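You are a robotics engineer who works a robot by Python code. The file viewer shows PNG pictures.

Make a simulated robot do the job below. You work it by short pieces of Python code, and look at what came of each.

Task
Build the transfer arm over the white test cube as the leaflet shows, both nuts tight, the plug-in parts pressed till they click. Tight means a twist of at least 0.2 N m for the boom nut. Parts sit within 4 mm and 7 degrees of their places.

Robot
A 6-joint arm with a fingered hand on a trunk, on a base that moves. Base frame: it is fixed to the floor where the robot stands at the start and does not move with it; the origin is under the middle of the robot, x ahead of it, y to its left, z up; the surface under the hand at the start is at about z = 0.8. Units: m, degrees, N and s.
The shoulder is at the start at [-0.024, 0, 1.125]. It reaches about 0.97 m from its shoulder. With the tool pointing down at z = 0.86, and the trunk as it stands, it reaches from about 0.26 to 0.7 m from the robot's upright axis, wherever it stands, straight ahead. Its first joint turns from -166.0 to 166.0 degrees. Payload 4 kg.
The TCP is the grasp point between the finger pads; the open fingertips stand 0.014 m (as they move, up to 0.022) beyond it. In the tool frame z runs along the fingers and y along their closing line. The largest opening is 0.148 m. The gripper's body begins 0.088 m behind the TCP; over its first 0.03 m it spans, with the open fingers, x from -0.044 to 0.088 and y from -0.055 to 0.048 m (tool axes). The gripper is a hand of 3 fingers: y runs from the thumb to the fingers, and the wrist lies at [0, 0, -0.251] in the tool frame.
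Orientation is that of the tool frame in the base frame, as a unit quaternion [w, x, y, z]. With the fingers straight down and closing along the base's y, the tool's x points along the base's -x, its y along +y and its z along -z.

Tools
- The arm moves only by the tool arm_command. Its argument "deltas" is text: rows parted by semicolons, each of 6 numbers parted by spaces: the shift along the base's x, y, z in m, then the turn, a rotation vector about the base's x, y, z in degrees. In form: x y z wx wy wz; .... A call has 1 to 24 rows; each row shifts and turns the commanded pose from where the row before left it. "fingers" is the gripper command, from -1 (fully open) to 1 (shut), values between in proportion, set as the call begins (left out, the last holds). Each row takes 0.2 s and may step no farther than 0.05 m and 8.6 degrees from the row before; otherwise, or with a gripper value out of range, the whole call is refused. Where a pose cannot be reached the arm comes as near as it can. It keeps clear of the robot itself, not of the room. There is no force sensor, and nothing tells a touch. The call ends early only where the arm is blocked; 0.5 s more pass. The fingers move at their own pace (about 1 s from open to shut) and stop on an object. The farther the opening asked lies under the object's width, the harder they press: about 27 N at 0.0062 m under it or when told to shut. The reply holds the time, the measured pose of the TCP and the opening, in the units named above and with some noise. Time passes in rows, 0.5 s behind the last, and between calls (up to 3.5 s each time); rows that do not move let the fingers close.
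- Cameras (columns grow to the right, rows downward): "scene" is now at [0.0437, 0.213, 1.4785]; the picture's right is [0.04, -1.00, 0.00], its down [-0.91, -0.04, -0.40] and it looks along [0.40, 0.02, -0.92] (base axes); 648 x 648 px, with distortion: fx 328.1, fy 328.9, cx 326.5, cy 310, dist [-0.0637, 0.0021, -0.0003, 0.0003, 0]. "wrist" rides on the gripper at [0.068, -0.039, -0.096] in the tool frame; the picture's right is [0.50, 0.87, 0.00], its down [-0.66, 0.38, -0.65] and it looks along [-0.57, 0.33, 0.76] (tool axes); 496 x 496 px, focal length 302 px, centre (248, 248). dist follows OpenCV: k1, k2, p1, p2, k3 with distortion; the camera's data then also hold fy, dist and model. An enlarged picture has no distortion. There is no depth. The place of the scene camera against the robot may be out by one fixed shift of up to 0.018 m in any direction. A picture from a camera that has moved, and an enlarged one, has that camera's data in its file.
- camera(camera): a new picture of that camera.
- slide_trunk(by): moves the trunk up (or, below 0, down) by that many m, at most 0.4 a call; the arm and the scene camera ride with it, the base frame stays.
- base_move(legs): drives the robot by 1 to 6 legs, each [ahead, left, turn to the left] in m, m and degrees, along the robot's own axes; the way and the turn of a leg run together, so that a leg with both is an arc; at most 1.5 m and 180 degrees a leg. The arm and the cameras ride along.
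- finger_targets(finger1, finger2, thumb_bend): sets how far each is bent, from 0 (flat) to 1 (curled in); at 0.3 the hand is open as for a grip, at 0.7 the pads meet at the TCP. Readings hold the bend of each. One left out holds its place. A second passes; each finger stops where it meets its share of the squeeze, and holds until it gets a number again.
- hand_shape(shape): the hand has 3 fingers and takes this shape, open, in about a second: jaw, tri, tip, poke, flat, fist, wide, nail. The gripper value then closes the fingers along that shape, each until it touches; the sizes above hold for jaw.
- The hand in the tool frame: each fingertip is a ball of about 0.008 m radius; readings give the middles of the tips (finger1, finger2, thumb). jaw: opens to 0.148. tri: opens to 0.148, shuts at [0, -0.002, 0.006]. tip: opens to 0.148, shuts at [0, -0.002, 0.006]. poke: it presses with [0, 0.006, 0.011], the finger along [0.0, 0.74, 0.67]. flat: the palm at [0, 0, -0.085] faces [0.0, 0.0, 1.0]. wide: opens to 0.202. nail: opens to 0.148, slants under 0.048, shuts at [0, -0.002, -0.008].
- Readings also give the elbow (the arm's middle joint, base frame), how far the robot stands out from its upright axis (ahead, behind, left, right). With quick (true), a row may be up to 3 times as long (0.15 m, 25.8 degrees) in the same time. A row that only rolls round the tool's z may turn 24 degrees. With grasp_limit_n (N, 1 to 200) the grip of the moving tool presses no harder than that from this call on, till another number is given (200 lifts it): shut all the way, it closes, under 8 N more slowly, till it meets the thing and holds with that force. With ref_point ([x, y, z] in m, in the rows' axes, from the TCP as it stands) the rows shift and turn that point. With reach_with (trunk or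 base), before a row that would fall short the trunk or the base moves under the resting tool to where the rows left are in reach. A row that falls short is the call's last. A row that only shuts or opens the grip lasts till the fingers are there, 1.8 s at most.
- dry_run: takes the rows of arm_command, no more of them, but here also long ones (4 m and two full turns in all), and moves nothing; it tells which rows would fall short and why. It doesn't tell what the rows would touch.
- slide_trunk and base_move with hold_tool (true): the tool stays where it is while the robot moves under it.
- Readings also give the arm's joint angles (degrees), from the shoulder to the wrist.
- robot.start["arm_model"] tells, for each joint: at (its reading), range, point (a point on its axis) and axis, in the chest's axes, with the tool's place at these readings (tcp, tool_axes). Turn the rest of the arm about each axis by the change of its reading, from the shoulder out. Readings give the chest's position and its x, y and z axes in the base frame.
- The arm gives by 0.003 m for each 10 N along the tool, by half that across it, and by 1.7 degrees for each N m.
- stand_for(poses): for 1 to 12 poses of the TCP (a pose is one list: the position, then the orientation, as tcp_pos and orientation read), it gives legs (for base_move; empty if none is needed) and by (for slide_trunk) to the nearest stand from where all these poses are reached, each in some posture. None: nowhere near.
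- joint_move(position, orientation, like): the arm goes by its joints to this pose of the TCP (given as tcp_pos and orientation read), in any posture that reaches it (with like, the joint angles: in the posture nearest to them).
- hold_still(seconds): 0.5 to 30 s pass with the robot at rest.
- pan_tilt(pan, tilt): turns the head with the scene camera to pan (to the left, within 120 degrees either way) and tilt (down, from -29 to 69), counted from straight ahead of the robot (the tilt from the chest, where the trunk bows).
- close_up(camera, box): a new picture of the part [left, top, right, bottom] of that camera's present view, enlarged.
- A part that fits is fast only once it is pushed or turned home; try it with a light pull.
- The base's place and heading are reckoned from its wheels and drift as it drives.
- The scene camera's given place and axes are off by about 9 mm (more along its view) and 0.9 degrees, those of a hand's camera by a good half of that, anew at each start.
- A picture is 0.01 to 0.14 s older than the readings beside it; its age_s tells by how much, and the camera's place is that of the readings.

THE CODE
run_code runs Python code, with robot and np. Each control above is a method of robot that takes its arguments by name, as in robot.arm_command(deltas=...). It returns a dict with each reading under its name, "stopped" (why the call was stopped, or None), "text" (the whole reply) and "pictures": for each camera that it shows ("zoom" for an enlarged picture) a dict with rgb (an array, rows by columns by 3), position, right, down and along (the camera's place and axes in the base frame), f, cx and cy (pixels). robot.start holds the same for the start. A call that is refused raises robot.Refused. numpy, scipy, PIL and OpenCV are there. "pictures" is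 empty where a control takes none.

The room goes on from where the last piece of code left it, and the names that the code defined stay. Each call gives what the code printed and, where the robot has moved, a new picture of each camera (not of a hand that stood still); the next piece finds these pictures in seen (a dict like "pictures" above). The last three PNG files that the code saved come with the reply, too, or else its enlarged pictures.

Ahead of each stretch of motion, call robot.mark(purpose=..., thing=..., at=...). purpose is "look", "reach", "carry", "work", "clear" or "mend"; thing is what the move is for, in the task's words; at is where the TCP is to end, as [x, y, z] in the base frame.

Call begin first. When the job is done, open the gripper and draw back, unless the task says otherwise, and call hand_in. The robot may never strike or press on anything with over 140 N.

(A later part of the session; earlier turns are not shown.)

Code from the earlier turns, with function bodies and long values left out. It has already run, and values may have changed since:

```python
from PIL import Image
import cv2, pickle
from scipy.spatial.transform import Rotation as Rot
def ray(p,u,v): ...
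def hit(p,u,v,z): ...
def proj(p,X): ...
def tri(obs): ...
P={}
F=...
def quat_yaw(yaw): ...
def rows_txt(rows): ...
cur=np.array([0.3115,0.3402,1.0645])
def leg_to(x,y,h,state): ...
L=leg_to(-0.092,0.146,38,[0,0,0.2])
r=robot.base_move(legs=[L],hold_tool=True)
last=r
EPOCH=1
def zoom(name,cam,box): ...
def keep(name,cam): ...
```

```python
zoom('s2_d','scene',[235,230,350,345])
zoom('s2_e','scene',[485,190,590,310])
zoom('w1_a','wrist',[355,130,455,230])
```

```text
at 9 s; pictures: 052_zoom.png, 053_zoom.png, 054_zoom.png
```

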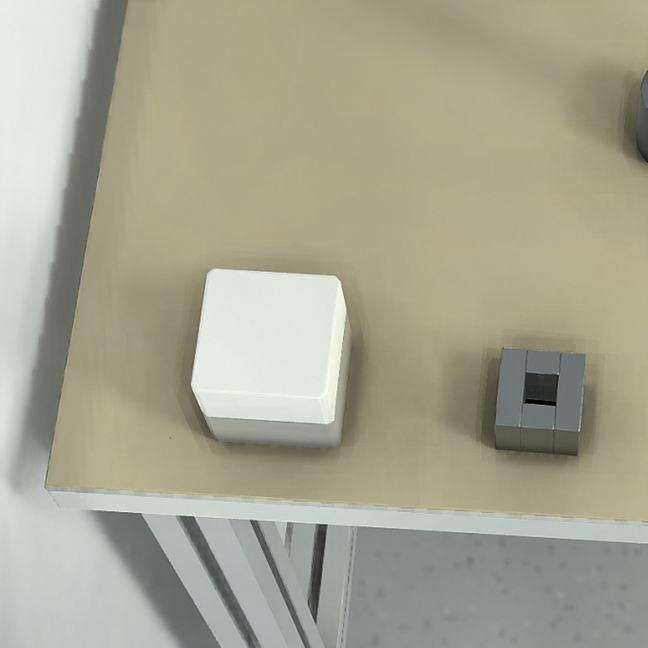

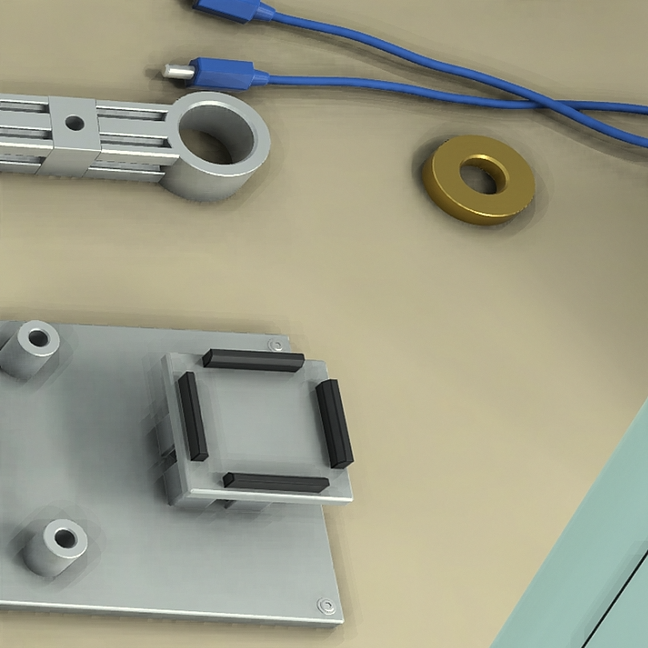

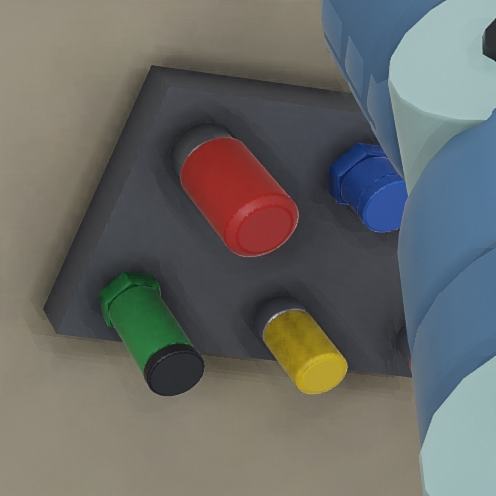

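```python
zoom('w1_b','wrist',[65,190,195,320])
zoom('w1_e','wrist',[150,0,240,90])
zoom('w1_g','wrist',[185,175,335,325])
```

```text
at 9 s; pictures: 055_zoom.png, 056_zoom.png, 057_zoom.png
```

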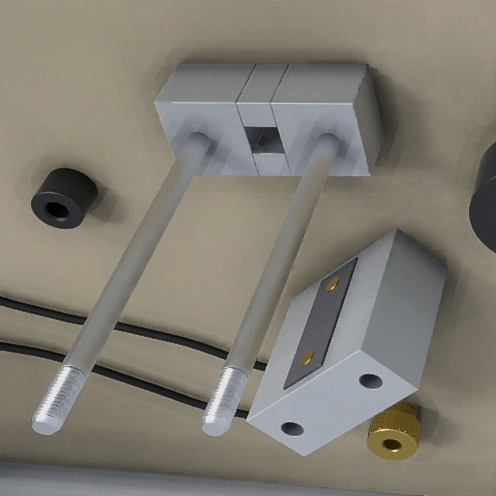

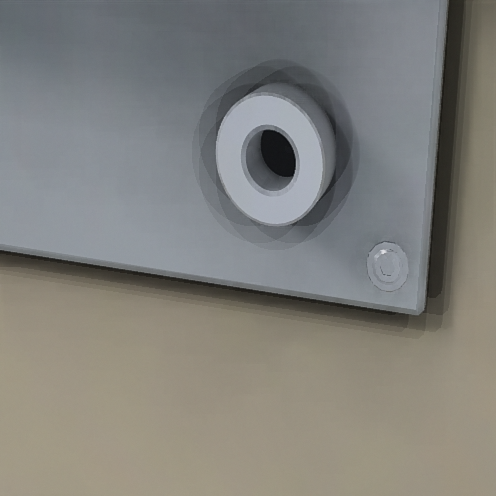

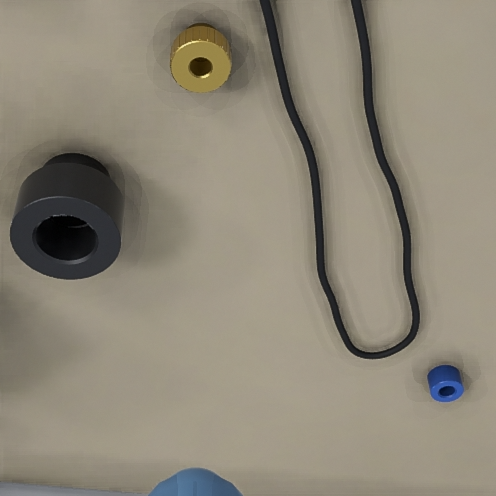

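```python
import json
from scipy.optimize import least_squares
def loadpic(fn,name,cam,epoch):
    j=json.load(open(f'pics/{fn}.json')); p={k:(np.array(v) if isinstance(v,list) else v) for k,v in j.items()}
    p['rgb']=np.array(Image.open(f'pics/{fn}.png').convert('RGB')); p['cam']=cam;p['epoch']=epoch;P[name]=p; return p
print(json.load(open('pics/003_zoom.json')))
loadpic('003_zoom','s0_a','scene',0);loadpic('004_zoom','s0_b','scene',0);loadpic('002_zoom','s0_l','scene',0)
OBS={k:list(v) for k,v in F.items()}
del OBS['holderC']
def add(pic,**kw):
    for n,(u,v) in kw.items():
        OBS[n]=[o for o in OBS.get(n,[]) if o[0]!=pic]+[(pic,u,v)]
add('s0_a',sockFL=(123,288),sockFR=(320,218),sockNL=(179,440),sockNR=(385,363),screwFL=(88,287),screwNL=(158,485),screwFR=(478,151),screwNR=(571,328),shaft=(252,288),boomH1=(152,88),boomH2=(223,66),boomH3=(295,44),boomPeg=(77,100))
add('s0_b',red2=(69,15),yel2=(88,82),blueP=(162,63),red1=(214,30),suct=(293,105),blue1=(510,178),plateHole=(535,265),cwHole=(336,404))
add('s1_b',red2=(124,267),yel2=(189,369),blueP=(317,305))
add('s1_c',boomPeg=(97,440),ring=(533,207))
add('s1_d',sockFR=(416,81),sockNL=(263,512),sockNR=(578,297),screwNL=(246,596),shaft=(323,224))
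add('s1_e',screwFR=(346,94),screwNR=(560,353))
add('s1_f',blue1=(461,199),plateHole=(526,311),cwHole=(286,574))
add('s2_a',red2=(129,234),yel1=(237,260),green=(343,250),yel2=(121,341),blueP=(230,362),red1=(336,331),suct=(529,423))
add('s2_b',sockFL=(140,207),sockFR=(471,226),sockNL=(155,436),sockNR=(503,456),screwFL=(75,198),screwNL=(89,492),shaft=(385,239))
add('s2_c',cylA=(391,117),cylB=(323,169),rodB=(467,121),bush=(185,327),nut1=(72,496),boomPeg=(259,568),boomH1=(361,595),boomH2=(472,603),boomH3=(587,611),sqhole=(398,383))
add('s2_d',cwHole=(541,389))
add('s2_e',ring=(217,133),washer=(483,175),screwFR=(277,345),screwNR=(326,605))
add('w0_d',nut1=(369,121))
add('w0_f',boomPeg=(403,264))
add('w1_a',red1=(264,224),yel1=(321,372),green=(175,371),blueP=(384,210))
add('w1_b',rodA=(44,428),rodB=(215,429),cylA=(292,428),cylB=(370,381),nutFar=(392,445),blk1=(57,209),sqhole=(265,140))
add('w1_e',sockFL=(270,157),screwFL=(387,266))
add('w1_g',nut1=(201,67),bush=(65,238),blue2=(447,390))
add('s2',blue2=(341,134.5),blue1=(389,266.5),plateHole=(388,290))
add('s1',blue2=(101,261.5),washer=(358,212.5))
add('s0',blue2=(163.5,236.5),washer=(417,243))
ROB={0:np.array([0,0,0.2]),1:np.array([-0.092,0.1457,39.5])}
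CAL=dict(w=np.zeros(6),s=np.zeros(9),e={})
def cor(p,cal=None,ref=None):
    cal=cal or CAL
    Rm=np.stack([p['right'],p['down'],p['along']],1)
    U,_,Vt=np.linalg.svd(Rm);Rm=U@Vt
    c=cal['w'] if p['cam']=='wrist' else cal['s']
    pos=p['position']+Rm@c[3:6]; Rm=Rm@Rot.from_rotvec(c[:3]).as_matrix()
    ep=p['epoch'];rb=ROB[ep]
    if p['cam']=='scene': pos=pos+Rot.from_euler('z',rb[2],degrees=True).apply(c[6:9])
    e=cal['e'].get(ep,np.zeros(3))
    Rz=Rot.from_euler('z',e[2]).as_matrix();o=np.array([rb[0],rb[1],0])
    pos=Rz@(pos-o)+o+np.array([e[0],e[1],0]);Rm=Rz@Rm
    q=dict(p);q.update(position=pos,right=Rm[:,0],down=Rm[:,1],along=Rm[:,2]);return q
X={}
def BA(verbose=True,skip=(),extra=None):
    global CAL
    names=[n for n,o in OBS.items() if len(o)>=2 and n not in skip]
    eps=[e for e in ROB if e!=1]
    for n in names:
        if n not in X: X[n]=tri([(cor(P[a]),u,v) for a,u,v in OBS[n]])[0]
    pics=sorted({a for n in names for a,u,v in OBS[n]})
    idx={a:[(i,u,v) for i,n in enumerate(names) for b,u,v in OBS[n] if b==a] for a in pics}
    x0=np.concatenate([CAL['w'],CAL['s']]+[CAL['e'].get(e,np.zeros(3)) for e in eps]+[X[n] for n in names])
    k=15+3*len(eps)
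    def unpack(x): return dict(w=x[:6],s=x[6:15],e={e:x[15+3*i:18+3*i] for i,e in enumerate(eps)}),x[k:].reshape(-1,3)
    def res(x,rep=False):
        cal,pts=unpack(x);out=[];R_={}
        for a in pics:
            p=cor(P[a],cal);I=np.array(idx[a]);ii=I[:,0].astype(int)
            d=np.linalg.norm(pts[ii]-p['position'],axis=1)
            e=(proj(p,pts[ii])-I[:,1:]);mm=e/p['f']*d[:,None]
            sig=np.sqrt((0.7/p['f']*d)**2+(0.0005*d)**2+0.00012**2)
            out.append((mm/sig[:,None]).ravel())
            if rep:
                for j,m in zip(ii,mm): R_.setdefault(names[j],[]).append((a,np.round(m*1000,1).tolist()))
        out+=[x[:3]/0.007,x[3:6]/0.004,x[6:9]/0.012,x[9:12]/0.006,x[12:15]/0.008,(x[15:k].reshape(-1,3)/[0.01,0.01,0.02]).ravel()]
        if extra: out.append(extra(dict(zip(names,pts)),cal))
        return R_ if rep else np.concatenate(out)
    s=least_squares(res,x0,loss='soft_l1',f_scale=2,x_scale=0.001)
    CAL,pts=unpack(s.x)
    for n,p_ in zip(names,pts): X[n]=p_
    cov=np.linalg.inv(s.jac.T@s.jac);sd=np.sqrt(np.diag(cov))
    print('cost',s.cost,len(s.fun));print('wrist deg,mm',np.degrees(CAL['w'][:3]),CAL['w'][3:]*1e3,'sd',np.degrees(sd[:3]),sd[3:6]*1e3);print('scene',np.degrees(CAL['s'][:3]),CAL['s'][3:]*1e3);print('epochs',{e:v*[1e3,1e3,57.3] for e,v in CAL['e'].items()})
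    if verbose:
        R_=res(s.x,True)
        for i,n in enumerate(names):
            if verbose is True or n in verbose: print(n,X[n],np.round(sd[k+3*i:k+3*i+3]*1e3,1),[(a,m) for a,m in R_[n] if np.hypot(*m)>0.6 or verbose is not True])
BA()
```

```text
{'position': [0.0437, 0.213, 1.4785], 'right': [0.0421, -0.9991, 0.0], 'down': [-0.9145, -0.0385, -0.4027], 'along': [0.4024, 0.0169, -0.9153], 'f': 1165.4, 'cx': 238.6, 'cy': 215.2, 'age_s': 0.048}
cost 46.67604010811256 266
wrist deg,mm [-0.3924 -0.2849  0.3084] [ 3.3889  0.4306 -1.6651] sd [0.1383 0.206  0.2022] [2.9968 3.6485 3.9993]
scene [ 0.0522 -0.3125  0.4212] [ 6.0519 -1.3952  5.9054  3.8496 -0.424  -6.5693]
epochs {0: array([3.4842, 1.4211, 0.5767])}
sockFL [0.286  0.2926 0.8242] [3.8 3.4 4.6] []
screwFL [0.2924 0.3163 0.8045] [3.8 3.6 4.7] [('s0_a', [0.3, 0.6])]
red1 [0.2815 0.5554 0.8501] [4.4 4.7 4.5] [('s0_b', [-1.9, -1.4])]
yel1 [0.3037 0.6119 0.8374] [4.7 5.1 4.6] [('s1_b', [0.1, -0.9])]
green [0.3208 0.5728 0.846 ] [4.6 4.9 4.6] []
suct [0.2047 0.4474 0.9466] [3.7 3.9 4.2] [('s0_b', [0.6, 0.6])]
rodA [0.5564 0.2912 0.9553] [5.5 4.4 4.3] []
rodB [0.53   0.3329 0.9564] [5.5 4.5 4.4] [('s1_a', [-0.9, -0.3])]
cylA [0.6459 0.3678 0.8635] [6.4 5.1 4.8] []
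cylB [0.5988 0.3845 0.8649] [6.1 5.  4.8] []
nutFar [0.6999 0.422  0.8141] [7.5 5.6 5.7] [('w0_b', [0.1, 0.6]), ('w1_b', [-0.1, -0.7])]
blk1 [0.6333 0.2505 0.809 ] [6.3 4.6 5.2] []
bush [0.5106 0.4092 0.8388] [5.5 4.7 4.9] []
boomH1 [0.4262 0.287  0.8159] [4.7 3.9 4.8] []
boomH2 [0.4441 0.2422 0.816 ] [4.7 3.8 4.8] []
boomH3 [0.4633 0.1963 0.8155] [4.8 3.8 4.8] []
sqhole [0.5436 0.312  0.8205] [5.7 4.5 5. ] []
sockFR [0.3376 0.1778 0.8215] [4.  3.2 4.9] []
sockNL [0.1978 0.2537 0.8235] [3.2 3.  4.8] []
sockNR [0.2477 0.1391 0.8237] [3.4 2.7 4.9] []
screwNL [0.1761 0.2652 0.8045] [3.1 3.  4.9] []
screwFR [0.3948 0.0784 0.8066] [4.4 3.2 5.1] []
screwNR [0.2794 0.0276 0.8059] [3.5 2.6 5.1] []
shaft [0.2672 0.2161 0.8856] [3.6 3.1 4.6] []
boomPeg [0.4093 0.3321 0.8269] [4.6 4.  4.8] []
red2 [0.2866 0.65   0.8499] [4.8 5.3 4.7] [('s0_b', [-1.3, -0.2])]
yel2 [0.247  0.6323 0.8389] [4.6 5.1 4.8] [('s0_b', [-1.4, -1.3])]
blueP [0.2669 0.5962 0.8254] [4.5 4.9 4.6] [('s0_b', [-0.4, -2.0]), ('s1_b', [0.4, -0.6])]
blue1 [0.205  0.3639 0.8042] [3.7 3.7 6.5] []
plateHole [0.152  0.3422 0.7992] [3.3 3.4 6.5] []
cwHole [0.0663 0.4416 0.8219] [3.1 3.6 4.8] []
ring [0.4942 0.1344 0.8096] [5.3 3.8 5.3] []
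nut1 [0.4175 0.4214 0.8177] [4.8 4.5 4.8] []
washer [0.532  0.0159 0.8044] [6.8 4.1 6.5] [('s1', [0.9, 0.1])]
blue2 [0.5292 0.6467 0.8049] [6.6 6.6 6. ] [('s0', [0.6, -1.7]), ('s1', [-1.3, 0.0]), ('s2', [0.6, -1.2])]
at 9 s; pictures: none, as the robot has not moved
```

```python
R0=Rot.from_quat([0,1,0,0])
def Rtool(yaw): return Rot.from_euler('z',yaw,degrees=True)*R0
def Rq(q): return Rot.from_quat([q[1],q[2],q[3],q[0]])
def yaw_of(R): 
    m=(R*R0.inv()).as_matrix(); return np.degrees(np.arctan2(m[1,0],m[0,0]))
def tilt_of(R):
    z=R.as_matrix()[:,2]; return np.degrees(z[:2])
CMD=dict(p=np.array(last['tcp_pos']),R=Rq(last['orientation']))
def sync(r=None):
    r=r or last; CMD['p']=np.array(r['tcp_pos']);CMD['R']=Rq(r['orientation'])
def gval(w): return float(np.clip(1-w/0.074,-1,1))
def plan(wps,R1=None,vmax=0.045,wmax=8.0,rad=0.04,rwin=(0,1),v0=0.015,v1=0.008,acc=0.014):
    pts=[CMD['p'].copy()]+[np.array(w,float) for w in wps]
    path=[pts[0]]
    for i in range(1,len(pts)-1):
        a,b,c=pts[i-1],pts[i],pts[i+1];la=np.linalg.norm(b-a);lc=np.linalg.norm(c-b)
        rr=rad[i-1] if hasattr(rad,'__len__') else rad
        ra=min(rr,la*(0.5 if i>1 else 0.8));rc=min(rr,lc*(0.5 if i<len(pts)-2 else 0.8))
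        A=b+(a-b)/la*ra;C=b+(c-b)/lc*rc
        for t in np.linspace(0,1,12): path.append((1-t)**2*A+2*t*(1-t)*b+t*t*C)
    path.append(pts[-1]);path=np.array(path)
    s=np.r_[0,np.cumsum(np.linalg.norm(np.diff(path,axis=0),axis=1))];Ltot=s[-1]
    R1=CMD['R'] if R1 is None else R1
    rv=(R1*CMD['R'].inv()).as_rotvec();ang=np.degrees(np.linalg.norm(rv))
    if plan.long and ang>1: rv=rv*(ang-360)/ang;ang=360-ang
    def frac(u):
        t=np.clip((u-rwin[0])/(rwin[1]-rwin[0]),0,1);return 0.7*t+0.3*t*t*(3-2*t)
    for n in range(1,200):
        k=np.arange(n);st=np.minimum(np.minimum(v0+acc*k,v1+acc*k[::-1]),vmax)
        if st.sum()<Ltot-1e-9: continue
        u=np.r_[0,np.cumsum(st)]/st.sum()
        if np.max(np.diff(frac(u)))*ang<=wmax: break
    Q=np.stack([np.interp(u*Ltot,s,path[:,i]) for i in range(3)],1) if Ltot>1e-9 else np.repeat(path[:1],n+1,0)
    rows=[list(Q[i+1]-Q[i])+list(np.degrees(rv)*(frac(u[i+1])-frac(u[i]))) for i in range(n)]
    return rows,pts[-1],R1
plan.long=False
def status(r):
    R=Rq(r['orientation']);e=np.array(r['tcp_pos'])-CMD['p']
    print('tcp',np.array(r['tcp_pos']),'err mm',np.round(e*1e3,1),'yaw %.2f'%yaw_of(R),'tilt',np.round(tilt_of(R),2),'roterr',np.round(np.degrees((R*CMD['R'].inv()).as_rotvec()),2),'w',r['width'],'stopped',r['stopped'])
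def send(rows,**kw):
    global last
    for i in range(0,len(rows),24):
        last=robot.arm_command(deltas=rows_txt(rows[i:i+24]),**kw)
        for rw in rows[i:i+24]:
            CMD['p']=CMD['p']+np.round(rw[:3],5);CMD['R']=Rot.from_rotvec(np.radians(rw[3:]))*CMD['R']
        if last['stopped']:
            print('STOPPED',last['text']);break
    status(last);return last
def go(wps,yaw=None,R=None,w=None,fingers=None,limit=None,dry=False,**kw):
    if yaw is not None: R=Rtool(yaw)
    rows,p,R=plan(wps,R,**kw)
    if dry:
        m=int(np.ceil(len(rows)/24));rr=[np.sum(rows[i:i+m],0) for i in range(0,len(rows),m)]
        print(len(rows),robot.dry_run(deltas=rows_txt(rr))['text'].split('\n')[0]);return
    a={}
    if w is not None:a['fingers']=gval(w)
    if fingers is not None:a['fingers']=fingers
    if limit is not None:a['grasp_limit_n']=limit
    return send(rows,**a)
tgt=[0.2815,0.5554,0.915]
go([[0.29,0.53,1.03],tgt],yaw=-70,dry=True,rad=0.08)
robot.mark(purpose="reach", thing="red pin", at=tgt)
r=go([[0.29,0.53,1.03],tgt],yaw=-70,w=0.036,rad=0.08)
print(r['text'])
```

```text
13 every row is in reach
tcp [0.2816 0.5552 0.9138] err mm [ 0.1 -0.2 -1.2] yaw -70.21 tilt [-0.09  0.07] roterr [ 0.07  0.09 -0.21] w 0.0351 stopped None
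clock: 12.0
tcp_pos: [0.2816, 0.5552, 0.9138]
orientation: [-0.001, 0.575, 0.818, 0.0]
width: 0.0351
shape: jaw
bend: [0.6, 0.6, 0.61]
fingertips: [[0.0222, 0.0136, 0.0059], [-0.0223, 0.0129, 0.0059], [-0.0007, -0.026, 0.0062]]
joint angles: [-7.6, 37.8, 0.0, 85.5, -1.1, 49.2, 28.1]
elbow: [0.0902, 0.3391, 1.3601]
joints allow a turn about the tool's z of: [140.0, -200.0]
trunk travel left (down, up): [-0.275, 0.042]
robot x, y, heading: [-0.0921, 0.1458, 39.5]
stands out: [0.606, 0.278, 0.343, 0.26]
chest position: [-0.1344, 0.1113, 1.1296]
chest axes: [[0.7628, 0.633, -0.1323], [-0.6386, 0.7695, 0.0001], [0.1019, 0.0844, 0.9912]]
head pan, tilt: [-12.0, 68.8]
at 12 s; pictures: scene, wrist
```

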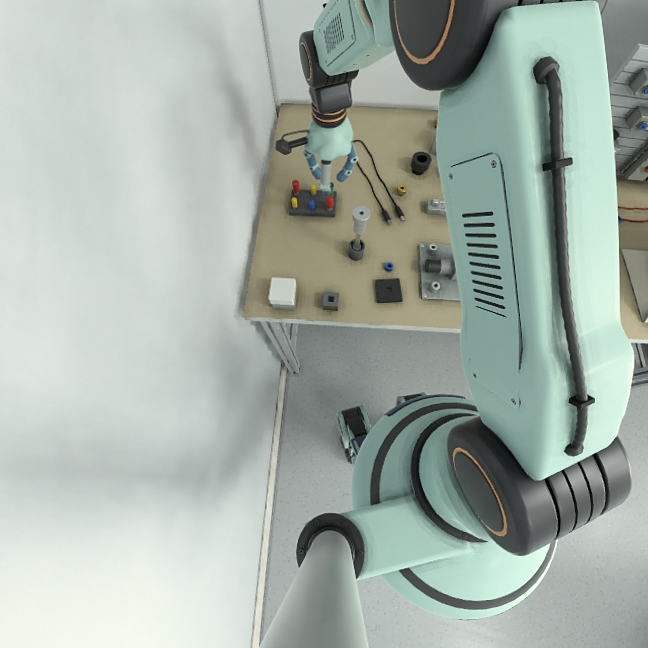

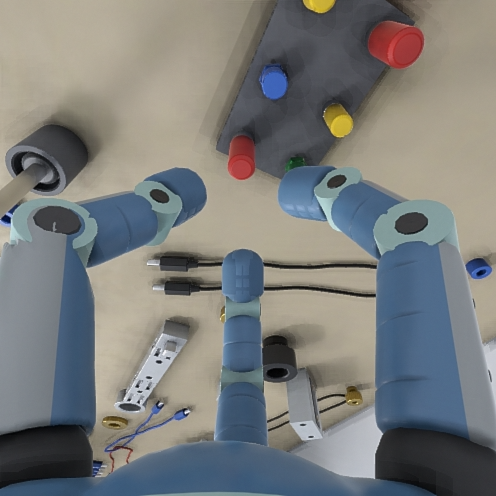

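```python
keep('w2','wrist')
zoom('w2_a','wrist',[205,55,365,215])
zoom('w2_b','wrist',[290,0,440,150])
zoom('w2_c','wrist',[95,310,225,440])
```

```text
at 12 s; pictures: 061_zoom.png, 062_zoom.png, 063_zoom.png
```

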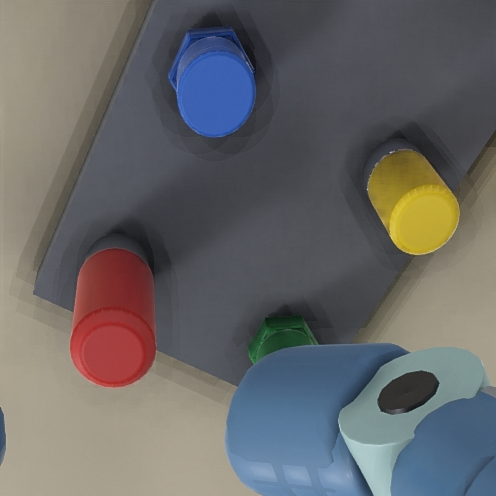

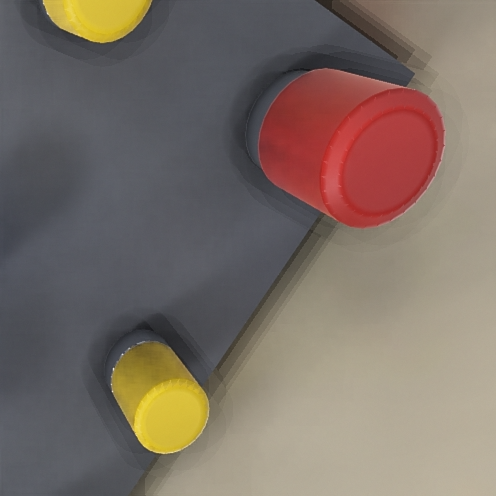

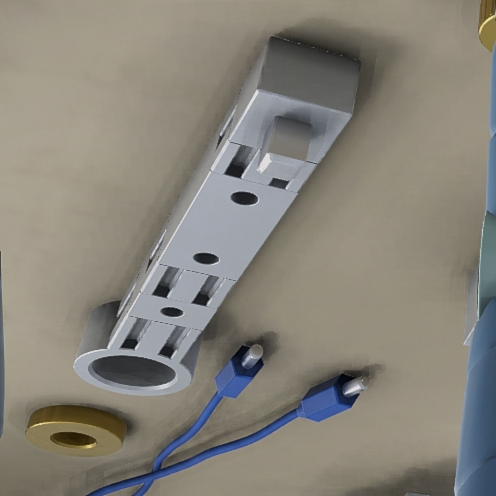

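```python
zoom('w2_d','wrist',[255,330,375,450])
robot.mark(purpose="look", thing="leaflet", at=[0.2815,0.5554,0.915])
r=robot.pan_tilt(pan=-70, tilt=50)
```

```text
at 14 s; pictures: scene, wrist, 064_zoom.png
```

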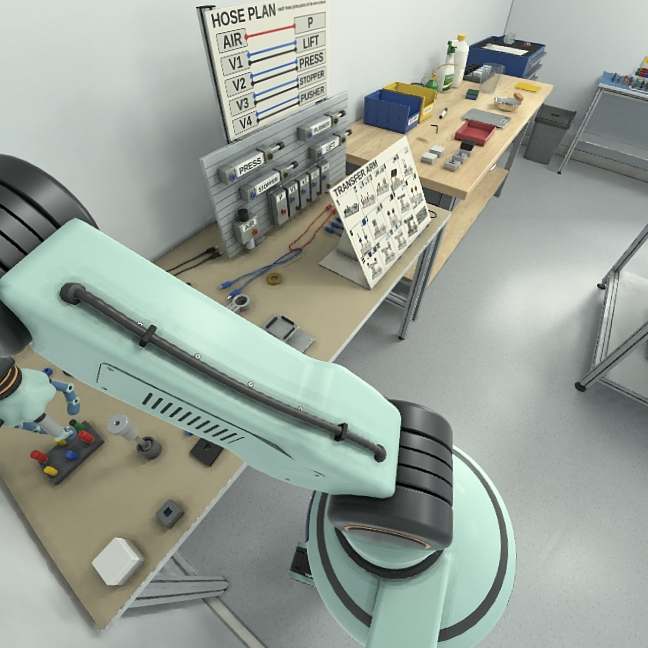

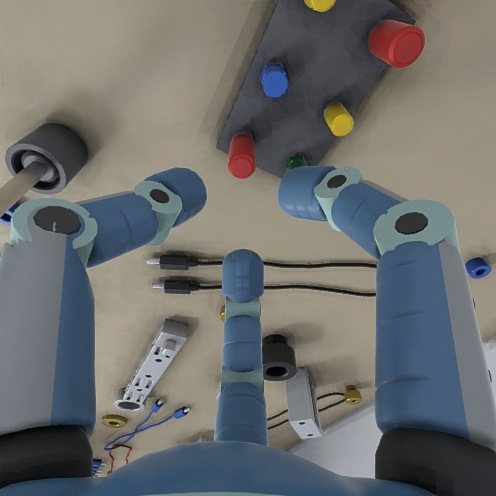

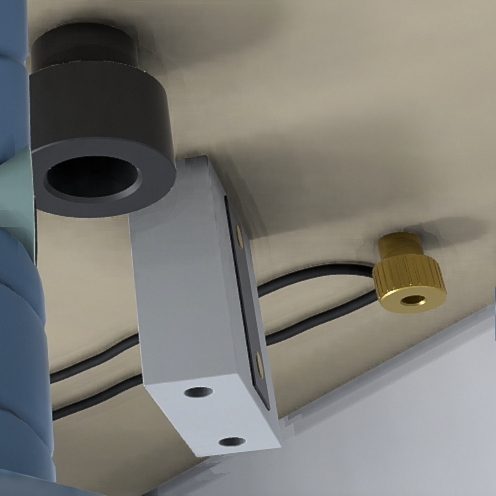

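```python
print(r['text'])
for k in ['w2','w2_a','w2_d']: print(k,P[k]['position'],P[k]['along'],P[k]['right'])
print(seen['wrist']['position'],seen['wrist']['along'],seen['wrist']['right'])
keep('s3','scene');keep('w2b','wrist')
a=zoom('s3_a','scene',[345,135,445,235]);b=zoom('s3_b','scene',[335,190,435,290])
c=P['s3']
cs=[(331,190),(405,137),(431,220),(371,288)]
out=np.zeros((1100,1500,3),np.uint8)
for z in (a,b):
    src=np.float32([proj(z,z['position']+ray(c,*uv))[0] for uv in cs])
    H=cv2.getPerspectiveTransform(src,np.float32([[0,0],[1500,0],[1500,1100],[0,1100]]))
    o=cv2.warpPerspective(z['rgb'],H,(1500,1100),flags=cv2.INTER_CUBIC);m=cv2.warpPerspective(np.ones(z['rgb'].shape[:2],np.uint8),H,(1500,1100),flags=cv2.INTER_NEAREST)
    m=cv2.erode(m,np.ones((9,9),np.uint8))>0
    out[m]=o[m]
Image.fromarray(out).save('leaf1.png')
```

```text
clock: 13.6
tcp_pos: [0.2815, 0.5551, 0.9141]
orientation: [0.0, 0.574, 0.819, -0.001]
width: 0.0351
shape: jaw
bend: [0.6, 0.6, 0.61]
fingertips: [[0.0222, 0.0136, 0.0059], [-0.0223, 0.0129, 0.0059], [-0.0007, -0.026, 0.0062]]
joint angles: [-7.7, 37.8, 0.0, 85.5, -1.3, 49.2, 28.1]
elbow: [0.0902, 0.3391, 1.3601]
trunk travel left (down, up): [-0.275, 0.042]
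robot x, y, heading: [-0.0921, 0.1458, 39.5]
stands out: [0.606, 0.278, 0.327, 0.26]
chest position: [-0.1346, 0.1113, 1.1296]
chest axes: [[0.7628, 0.633, -0.1322], [-0.6386, 0.7695, 0.0], [0.1018, 0.0844, 0.9912]]
head pan, tilt: [-70.0, 50.0]
w2 [0.2216 0.6062 1.0109] [ 0.497  -0.4199 -0.7594] [ 0.6439  0.7651 -0.0017]
w2_a [0.2216 0.6062 1.0109] [ 0.497  -0.4199 -0.7594] [ 0.6439  0.7651 -0.0017]
w2_d [0.2216 0.6062 1.0109] [ 0.497  -0.4199 -0.7594] [ 0.6439  0.7651 -0.0017]
[0.2205 0.6052 1.01  ] [ 0.5004 -0.4202 -0.757 ] [ 0.6417  0.7669 -0.0015]
at 14 s; pictures: leaf1.png
```

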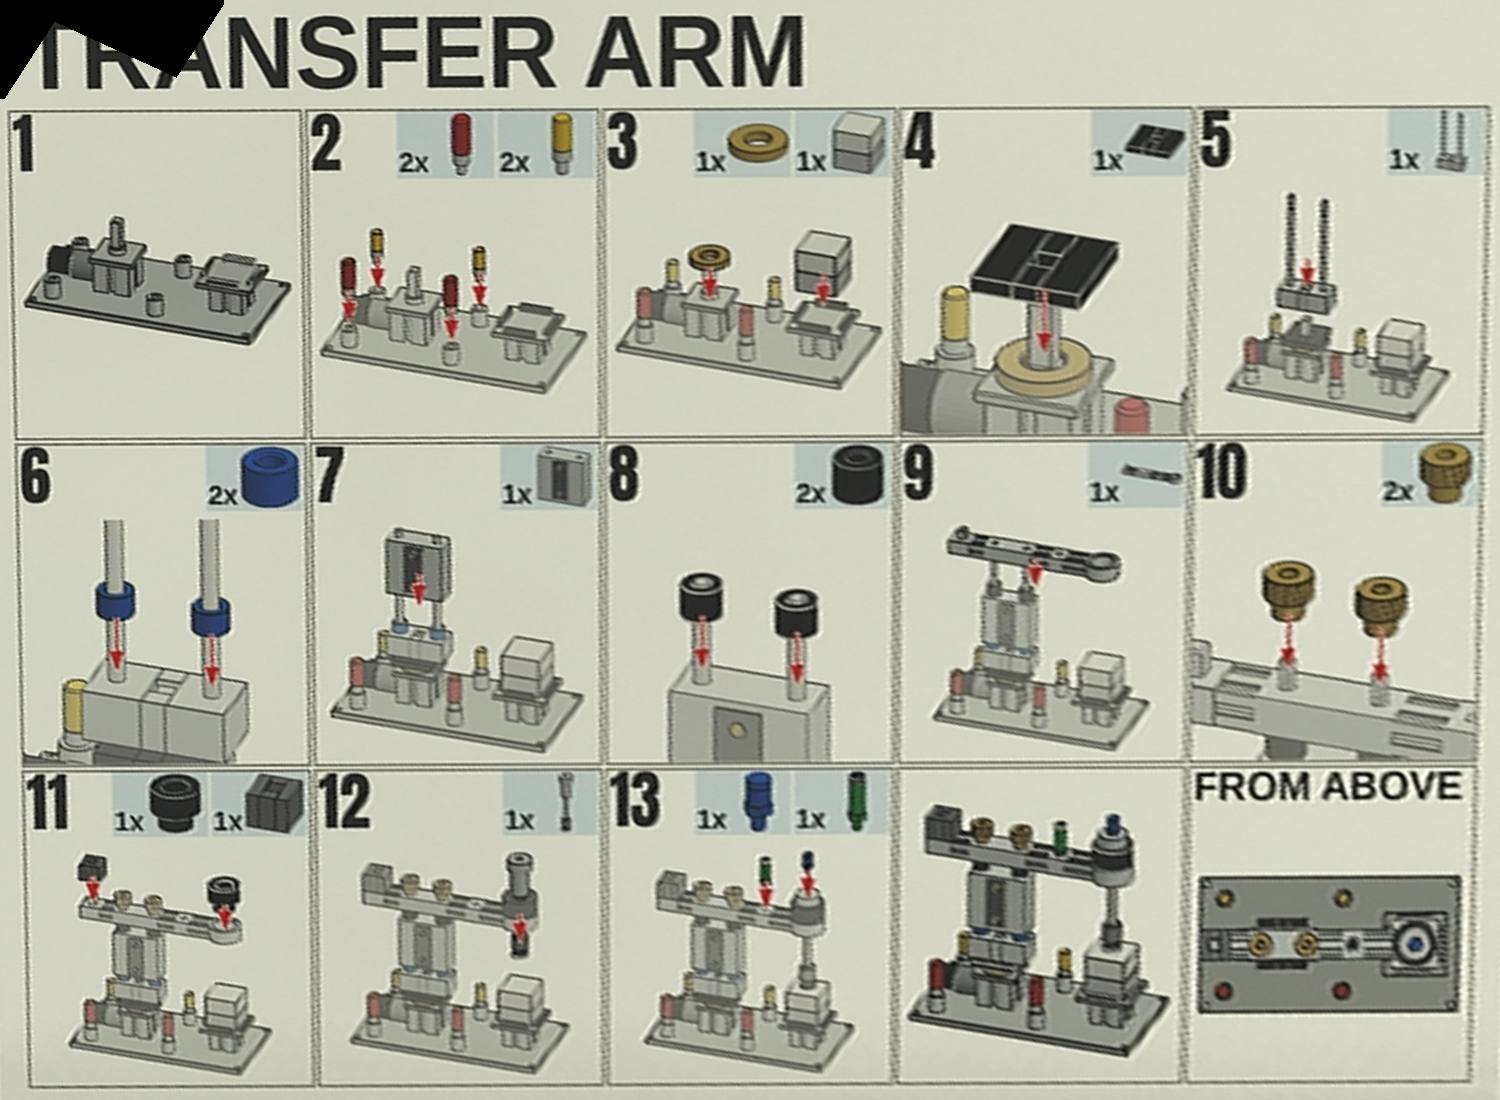

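```python
zoom('w2b_a','wrist',[205,55,365,215]);zoom('w2b_b','wrist',[290,0,440,150]);zoom('w2b_c','wrist',[95,310,225,440]);zoom('w2b_d','wrist',[255,330,375,450])
def match(a,b,u,v,h=25,s=15):
    A=cv2.cvtColor(P[a]['rgb'],cv2.COLOR_RGB2GRAY).astype(np.float32);B=cv2.cvtColor(P[b]['rgb'],cv2.COLOR_RGB2GRAY).astype(np.float32)
    m=cv2.matchTemplate(B[v-h-s:v+h+s+1,u-h-s:u+h+s+1],A[v-h:v+h+1,u-h:u+h+1],cv2.TM_CCOEFF_NORMED)
    j,i=np.unravel_index(m.argmax(),m.shape)
    dx=0.5*(m[j,i-1]-m[j,i+1])/(m[j,i-1]-2*m[j,i]+m[j,i+1]);dy=0.5*(m[j-1,i]-m[j+1,i])/(m[j-1,i]-2*m[j,i]+m[j+1,i])
    return np.array([i-s+dx,j-s+dy])
for s_,u,v,z,h in [('a',216,93,0.825,50),('a',113,348,0.85,50),('a',423,219,0.838,45),('b',387,160,0.85,70),('c',244,198,0.816,25),('c',73,436,0.804,25),('d',412,298,0.814,25),('d',198,391,0.864,25),('a',408,392,0.925,35)]:
    a='w2_'+s_;b='w2b_'+s_
    d=match(a,b,u,v,h);Xp=hit(P[a],u,v,z)
    print(s_,u,v,'measured',d,'predicted',proj(P[b],Xp)[0]-[u,v],'mm/px %.3f'%(np.linalg.norm(Xp-P[a]['position'])/P[a]['f']*1e3))
r=robot.camera(camera='wrist');print(r['text']);print(r.keys());print(r['pictures']['wrist']['position'])
Image.fromarray(P['w2b_a']['rgb']).save('t.png')
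```

```text
a 216 93 measured [ 1.6565 -3.502 ] predicted [ 7.8718 -1.6792] mm/px 0.204
a 113 348 measured [ 0.9232 -3.5652] predicted [ 6.6052 -0.5067] mm/px 0.191
a 423 219 measured [ 1.1302 -2.8472] predicted [ 8.2932 -0.2881] mm/px 0.203
b 387 160 measured [ 2.6552 -2.7944] predicted [13.1328 -0.6709] mm/px 0.177
c 244 198 measured [-1.4463 -5.7273] predicted [ 1.1182 -2.4044] mm/px 0.366
c 73 436 measured [-2.1172 -6.7242] predicted [-0.3778 -3.8831] mm/px 0.589
d 412 298 measured [-4.6358 -5.1586] predicted [-0.3619 -2.5522] mm/px 0.434
d 198 391 measured [-3.547  -6.2258] predicted [ 0.5654 -2.5243] mm/px 0.364
a 408 392 measured [ 0.053  -0.0026] predicted [14.7855  3.2074] mm/px 0.108
taken
dict_keys(['stopped', 'text', 'taken', 'pictures'])
[0.2205 0.6052 1.01  ]
at 14 s; pictures: t.png
```

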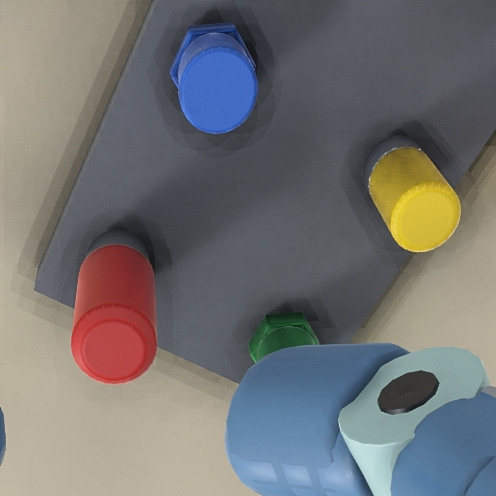

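```python
M=[]
for s_,u,v,z,h in [('a',216,93,0.825,50),('a',113,348,0.85,50),('a',423,219,0.838,45),('b',387,160,0.85,70),('c',244,198,0.816,25),('c',73,436,0.804,25),('d',412,298,0.814,25),('d',198,391,0.864,25),('c',330,398,0.80,25),('d',92,177,0.839,50)]:
    a='w2_'+s_;b='w2b_'+s_
    M.append((a,hit(P[a],u,v,z),np.array([u,v])+match(a,b,u,v,h)))
def f_(x):
    o=[]
    for a,Xp,uv in M:
        q=dict(P[a]);Rr=Rot.from_rotvec(x[:3]);q['position']=q['position']+x[3:]
        for k in('right','down','along'):q[k]=Rr.apply(q[k])
        o+=list(proj(q,Xp)[0]-uv)
    return o
s=least_squares(f_,np.zeros(6),x_scale=1e-3);print('true rot deg',np.degrees(s.x[:3]),'cam shift mm',s.x[3:]*1e3,'rms',np.std(s.fun))
def Rcam(p):
    return Rot.from_matrix(np.stack([p['right'],p['down'],p['along']],1))
print('reported cam rot',np.degrees((Rcam(P['w2b'])*Rcam(P['w2']).inv()).as_rotvec()),(P['w2b']['position']-P['w2']['position'])*1e3)
print('quat rot',np.degrees((Rq([0.0,0.574,0.819,-0.001])*Rq([-0.001,0.575,0.818,0.0]).inv()).as_rotvec()))
off=np.array([0.060,-0.051,-0.097]);print('true tcp shift',(s.x[3:]+np.cross(s.x[:3],off))*1e3)
for nm,q in [('w0',[0,0,1,0]),('w1',[0.002,-0.016,1.0,-0.001]),('w2',[-0.001,0.575,0.818,0.0]),('w2b',[0.0,0.574,0.819,-0.001])]:
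    print(nm,np.degrees((Rq(q).inv()*Rcam(P[nm])).as_rotvec()))
print(Rq([0.002,-0.016,1.0,-0.001]).inv().apply(P['w1']['position']-[0.3045,0.3541,1.0648]))
```

```text
true rot deg [-0.1471 -0.1484  0.1791] cam shift mm [-0.3074 -0.2085  0.1575] rms 0.1763392920575662
reported cam rot [-0.1265 -0.166   0.1627] [-1.1 -1.  -0.9]
quat rot [-0.1595 -0.028   0.1597]
true tcp shift [ 0.1032 -0.2699  0.4438]
w0 [-36.9189 -21.4134  57.3663]
w1 [-37.018  -21.3973  57.3919]
w2 [-36.8273 -21.3081  57.2102]
w2b [-36.9633 -21.2534  57.2367]
[ 0.0683 -0.0394 -0.0967]
at 14 s; pictures: none, as the robot has not moved
```

```python
RCT=Rot.concatenate([Rq(q).inv()*Rcam(P[nm]) for nm,q in [('w0',[0,0,1,0]),('w0',[0,0,1,0]),('w1',[0.002,-0.016,1.0,-0.001]),('w2',[-0.001,0.575,0.818,0.0]),('w2b',[0.0,0.574,0.819,-0.001])]]).mean()
OFF=np.array([0.068,-0.039,-0.096])
def fixw(p,tcp):
    p['rawpos']=p.get('rawpos',p['position']);p['tcp']=np.array(tcp,float);p['Rt']=Rcam(p)*RCT.inv();p['position']=p['tcp']+p['Rt'].apply(OFF);return p
for k,p in P.items():
    if p['cam']=='wrist':
        t={'w0':[0.3115,0.3402,1.0645],'w1':[0.3045,0.3541,1.0648],'w2':[0.2816,0.5552,0.9138],'w2b':[0.2815,0.5551,0.9141]}[k.split('_')[0]]
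        fixw(p,t)
last=dict(last);last.update(tcp_pos=[0.2815,0.5551,0.9141],orientation=[0.0,0.574,0.819,-0.001])
def zoom(name,cam,box):
    r=robot.close_up(camera=cam,box=[int(round(b)) for b in box]); p=dict(r['pictures']['zoom']); p['epoch']=EPOCH;p['cam']=cam
    if cam=='wrist': fixw(p,last['tcp_pos']);p['tips']=np.array(last['fingertips'])
    P[name]=p; return p
def keep(name,cam='wrist'):
    p=dict(robot.camera(camera=cam)['pictures'][cam]); p['epoch']=EPOCH;p['cam']=cam
    if cam=='wrist': fixw(p,last['tcp_pos']);p['tips']=np.array(last['fingertips'])
    P[name]=p; return p
from scipy.ndimage import map_coordinates, gaussian_filter, gaussian_filter1d
def fitc(pn,C,r,srch=0.0012,arc=(0,360),ax=None,it=3,fixr=False):
    """fit a circle lying in the plane through C (normal ax); returns centre, r, rms, pixel"""
    p=cor(P[pn]);im=gaussian_filter(p['rgb'].astype(np.float32),(0.7,0.7,0));C=np.array(C,float)
    ax=np.array([0,0,1.]) if ax is None else np.array(ax);e1=np.cross([0,1,0],ax);e1/=np.linalg.norm(e1);e2=np.cross(ax,e1)
    th=np.radians(np.linspace(arc[0],arc[1],120,endpoint=False));D=np.outer(np.cos(th),e1)+np.outer(np.sin(th),e2)
    for k in range(it):
        sr=srch if k==0 else max(srch*0.5**k,0.0004)
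        rr=r+np.linspace(-sr,sr,41)
        uv=proj(p,(C+D[:,None,:]*rr[None,:,None]).reshape(-1,3))
        I=np.stack([map_coordinates(im[...,c],[uv[:,1]-PIXO,uv[:,0]-PIXO],order=1,mode='nearest') for c in range(3)],-1).reshape(len(th),len(rr),3)
        G=np.linalg.norm(gaussian_filter1d(np.gradient(I,axis=1),1,axis=1),axis=2)
        j=G[:,1:-1].argmax(1)+1;ii=np.arange(len(th));g=G[ii,j];den=G[ii,j-1]-2*g+G[ii,j+1]
        dj=np.clip(0.5*(G[ii,j-1]-G[ii,j+1])/np.where(abs(den)<1e-9,-1,den),-1,1)
        re=np.interp(j+dj,np.arange(41),rr);ok=(j>1)&(j<39)
        pts=np.stack([np.cos(th),np.sin(th)],1)*re[:,None];wt=np.sqrt(np.minimum(g/np.median(g),1))*ok
        s=least_squares(lambda x:wt*(np.linalg.norm(pts-x[:2],axis=1)-(r if fixr else x[2]))*1e3,[0,0,r],loss='cauchy',f_scale=0.12,x_scale=1e-3)
        edge=C+np.outer(pts[:,0],e1)+np.outer(pts[:,1],e2)
        C=C+s.x[0]*e1+s.x[1]*e2
        if not fixr:r=s.x[2]
    return dict(C=C,r=r,mad=np.median(abs(s.fun)),uv=proj(p,C)[0],edge=edge[ok],pn=pn,ring=C+D*r)
PIXO=0.0
def show(items,fn='t.png',size=330,pad=1.7):
    tiles=[]
    for f in items:
        p=cor(P[f['pn']]);ring=proj(p,f['ring']);c=f['uv'];h=max(np.abs(ring-c).max()*pad,15);sc=size/(2*h)
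        Mx=np.float32([[sc,0,size/2-c[0]*sc],[0,sc,size/2-c[1]*sc]])
        t=cv2.warpAffine(p['rgb'],Mx,(size,size),flags=cv2.INTER_CUBIC)
        for q in ring[::3]: cv2.circle(t,tuple(int(round(a)) for a in (q-c)*sc+size/2),1,(255,0,255),-1)
        cv2.drawMarker(t,(size//2,size//2),(0,255,0),cv2.MARKER_CROSS,8)
        cv2.putText(t,f.get('name','')+' '+f['pn'],(3,14),0,0.45,(255,255,0),1);tiles.append(t)
    n=min(4,len(tiles))
    while len(tiles)%n:tiles.append(np.zeros_like(tiles[0]))
    Image.fromarray(np.vstack([np.hstack(tiles[i:i+n]) for i in range(0,len(tiles),n)])).save(fn)
add('w2b_a',red1=(114.5,347),blueP=(218,90),yel1=(425,217))
add('w2b_b',red2=(393,159))
add('w2b_c',boomH1=(243,192.5),boomH2=(204,252.5),boomH3=(170,306),washer=(71,430),boomPeg=(280,159),ring=(131,364))
add('w2b_d',nutFar=(407.5,294),cylB=(194.5,385),cylA=(228,435),bush=(89,172))
for n in ['red1','red2','yel2','blueP']: OBS[n]=[o for o in OBS[n] if o[0]!='s0_b']
BA()
L=[]
for n,pn,r_ in [('red1','w2b_a',0.0055),('yel1','w2b_a',0.0045),('blueP','w2b_a',0.007),('red2','w2b_b',0.0055),('red1','w1_a',0.0055),('yel1','w1_a',0.0045),('sockFL','w1_e',0.005),('sockFL','w0_e',0.005)]:
    o=[o for o in OBS[n] if o[0]==pn][0]
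    f=fitc(pn,hit(cor(P[pn]),o[1],o[2],X[n][2]),r_,srch=0.0008);f['name']=n;L.append(f);print(n,pn,f['C'],'r %.2f'%(f['r']*1e3),'mad %.2f'%f['mad'],f['uv'],o[1:])
show(L)
```

```text
cost 57.30802374408165 286
wrist deg,mm [-0.4565 -0.2982  0.207 ] [ 4.2801  0.5201 -2.2221] sd [0.0623 0.0726 0.034 ] [0.4863 2.5616 2.9537]
scene [ 0.1192 -0.3255  0.3294] [ 4.9681  0.5982  5.4463  6.5221 -2.7982 -8.5585]
epochs {0: array([3.2219, 3.77  , 0.5864])}
sockFL [0.2858 0.2936 0.8254] [0.3 0.3 4. ] []
screwFL [0.2922 0.3171 0.8059] [0.3 0.3 4. ] []
red1 [0.2812 0.5553 0.8512] [0.3 0.3 3.9] []
yel1 [0.3029 0.6109 0.8391] [0.3 0.3 3.9] [('s1_b', [0.1, -1.2])]
green [0.32   0.5723 0.8472] [0.4 0.6 4. ] []
suct [0.2046 0.4474 0.9473] [0.2 0.4 3.9] []
rodA [0.554  0.2927 0.9569] [1.5 0.3 4.1] [('w0_b', [-0.6, 0.1])]
rodB [0.5276 0.334  0.958 ] [1.7 0.3 4.1] [('s1_a', [-0.9, -0.2])]
cylA [0.6413 0.3686 0.8672] [0.6 0.3 4. ] []
cylB [0.5961 0.3853 0.8672] [0.5 0.3 3.9] []
nutFar [0.6937 0.4219 0.8191] [0.7 0.4 4. ] [('w0_b', [-0.0, 0.8])]
blk1 [0.6305 0.2522 0.8119] [2.3 0.4 4.5] []
bush [0.5104 0.4103 0.8389] [0.4 0.3 3.9] [('s2_c', [-0.4, 0.6])]
boomH1 [0.4255 0.2882 0.8175] [0.3 0.3 3.9] []
boomH2 [0.4435 0.2436 0.8175] [0.4 0.3 4. ] []
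boomH3 [0.4623 0.198  0.8174] [0.4 0.4 4. ] []
sqhole [0.5418 0.3132 0.8226] [1.8 0.3 4.4] []
sockFR [0.3372 0.1794 0.823 ] [1.1 0.4 4.3] []
sockNL [0.1981 0.2546 0.8247] [0.6 0.4 4.2] []
sockNR [0.248  0.1407 0.825 ] [0.8 0.4 4.3] []
screwNL [0.1765 0.2661 0.8057] [0.6 0.4 4.2] []
screwFR [0.3944 0.0806 0.8083] [1.3 0.6 4.4] []
screwNR [0.2798 0.0298 0.8073] [0.9 0.7 4.3] []
shaft [0.2671 0.2174 0.8868] [0.8 0.3 4.2] []
boomPeg [0.4076 0.3328 0.8297] [0.3 0.3 3.9] []
red2 [0.287  0.6505 0.8495] [0.5 0.4 4. ] [('s1_b', [0.0, -0.8])]
yel2 [0.2469 0.6319 0.8397] [0.9 1.1 4.2] []
blueP [0.2651 0.594  0.8286] [0.4 0.4 4. ] [('w1_a', [1.3, -1.4]), ('w2b_a', [0.6, 0.4])]
blue1 [0.205  0.3642 0.8058] [1.2 1.2 6. ] []
plateHole [0.1524 0.3425 0.8007] [0.9 1.  6. ] [('s2', [0.4, 0.5])]
cwHole [0.067  0.4414 0.8228] [0.4 0.6 4.2] []
ring [0.4876 0.1374 0.8166] [0.6 0.5 4. ] [('s1_c', [0.3, 1.9]), ('w2b_c', [0.5, 0.5])]
nut1 [0.4165 0.4218 0.8193] [0.9 0.5 4.2] []
washer [0.5326 0.0177 0.8042] [0.7 0.7 4. ] [('s1', [1.5, 0.1])]
blue2 [0.527  0.6458 0.807 ] [3.1 3.2 5.4] [('s0', [0.4, -2.0]), ('s1', [-1.3, -0.3]), ('s2', [0.9, -1.1])]
red1 w2b_a [0.2818 0.5546 0.8512] r 5.65 mad 0.02 [112.6464 350.393 ] (114.5, 347)
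yel1 w2b_a [0.3035 0.6104 0.8391] r 5.12 mad 0.03 [424.415  220.6383] (425, 217)
blueP w2b_a [0.2646 0.5937 0.8286] r 6.94 mad 0.04 [217.8741  91.1275] (218, 90)
red2 w2b_b [0.2873 0.6504 0.8495] r 6.06 mad 0.07 [392.4567 161.1378] (393, 159)
red1 w1_a [0.2815 0.5557 0.8512] r 5.78 mad 0.07 [262.9632 227.4275] (264, 224)
yel1 w1_a [0.3029 0.6116 0.8391] r 5.03 mad 0.02 [322.5878 373.5886] (321, 372)
sockFL w1_e [0.2859 0.2934 0.8254] r 4.44 mad 0.06 [268.9359 157.4417] (270, 157)
sockFL w0_e [0.2859 0.2935 0.8254] r 4.43 mad 0.07 [260.9491 154.4348] (262, 155)
at 14 s; pictures: t.png
```

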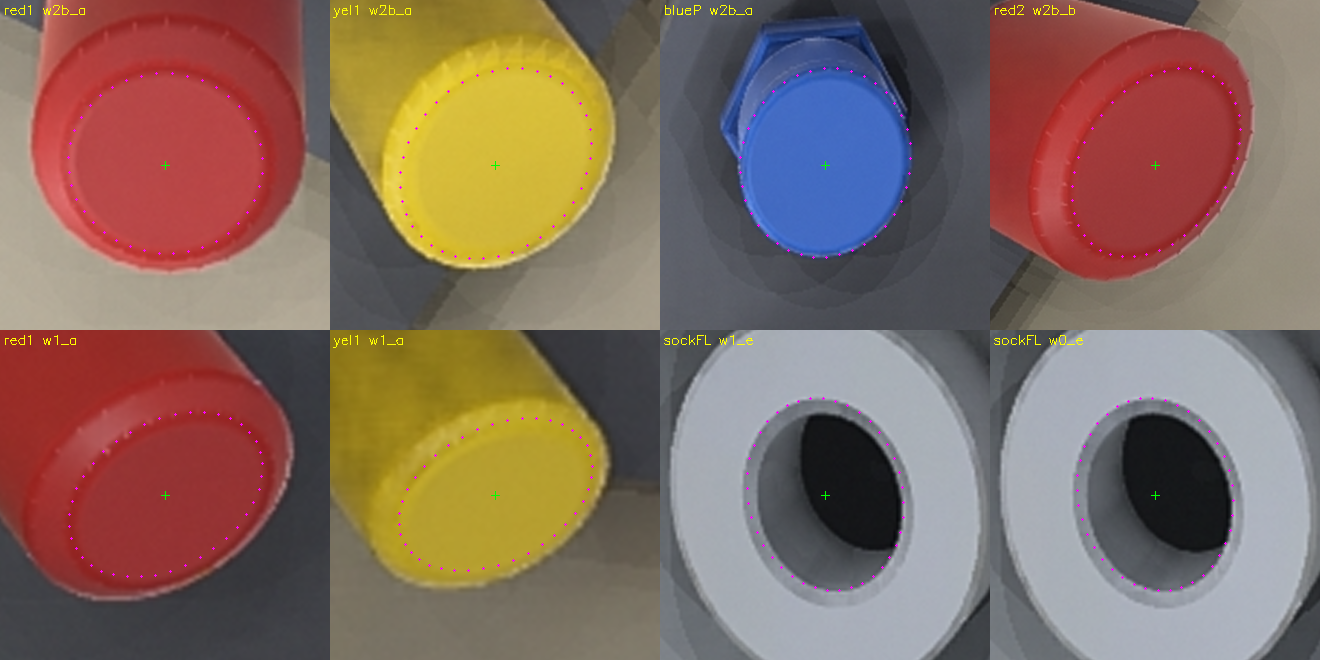

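```python
def grip(w=None,limit=None,n=1):
    a=dict(fingers=1.0 if w is None else gval(w))
    if limit is not None:a['grasp_limit_n']=limit
    r=send([[0]*6]*n,**a);T=np.array(r['fingertips']);print('tips',T.tolist(),'bend',r['bend']);return r
def tipcircle(T=None):
    T=np.array(last['fingertips']) if T is None else T
    A=np.c_[2*T[:,:2],np.ones(3)];s=np.linalg.solve(A,(T[:,:2]**2).sum(1));return s[:2],np.sqrt(s[2]+s[0]**2+s[1]**2)
robot.mark(purpose="reach", thing="red pin", at=[0.2813,0.5554,0.845])
r=go([[0.2813,0.5554,0.845]],vmax=0.025)
keep('w3');zoom('w3_a','wrist',[180,150,310,280])
r=grip();print(tipcircle())
zoom('w3_b','wrist',[180,150,310,280]);
```

```text
tcp [0.2801 0.5541 0.8453] err mm [-1.2 -1.3  0.3] yaw -70.05 tilt [-0.07 -0.09] roterr [-0.09  0.07 -0.05] w 0.0351 stopped None
tcp [0.2802 0.5542 0.8454] err mm [-1.1 -1.2  0.4] yaw -70.05 tilt [-0.07 -0.09] roterr [-0.09  0.07 -0.05] w 0.0104 stopped None
tips [[0.0106, 0.0062, 0.0053], [-0.0113, 0.0082, 0.005], [0.0, -0.011, 0.0061]] bend [0.68, 0.67, 0.68]
(array([-0.0009,  0.0014]), np.float64(0.012439052325271857))
at 16 s; pictures: scene, wrist, 076_zoom.png, 078_zoom.png
```

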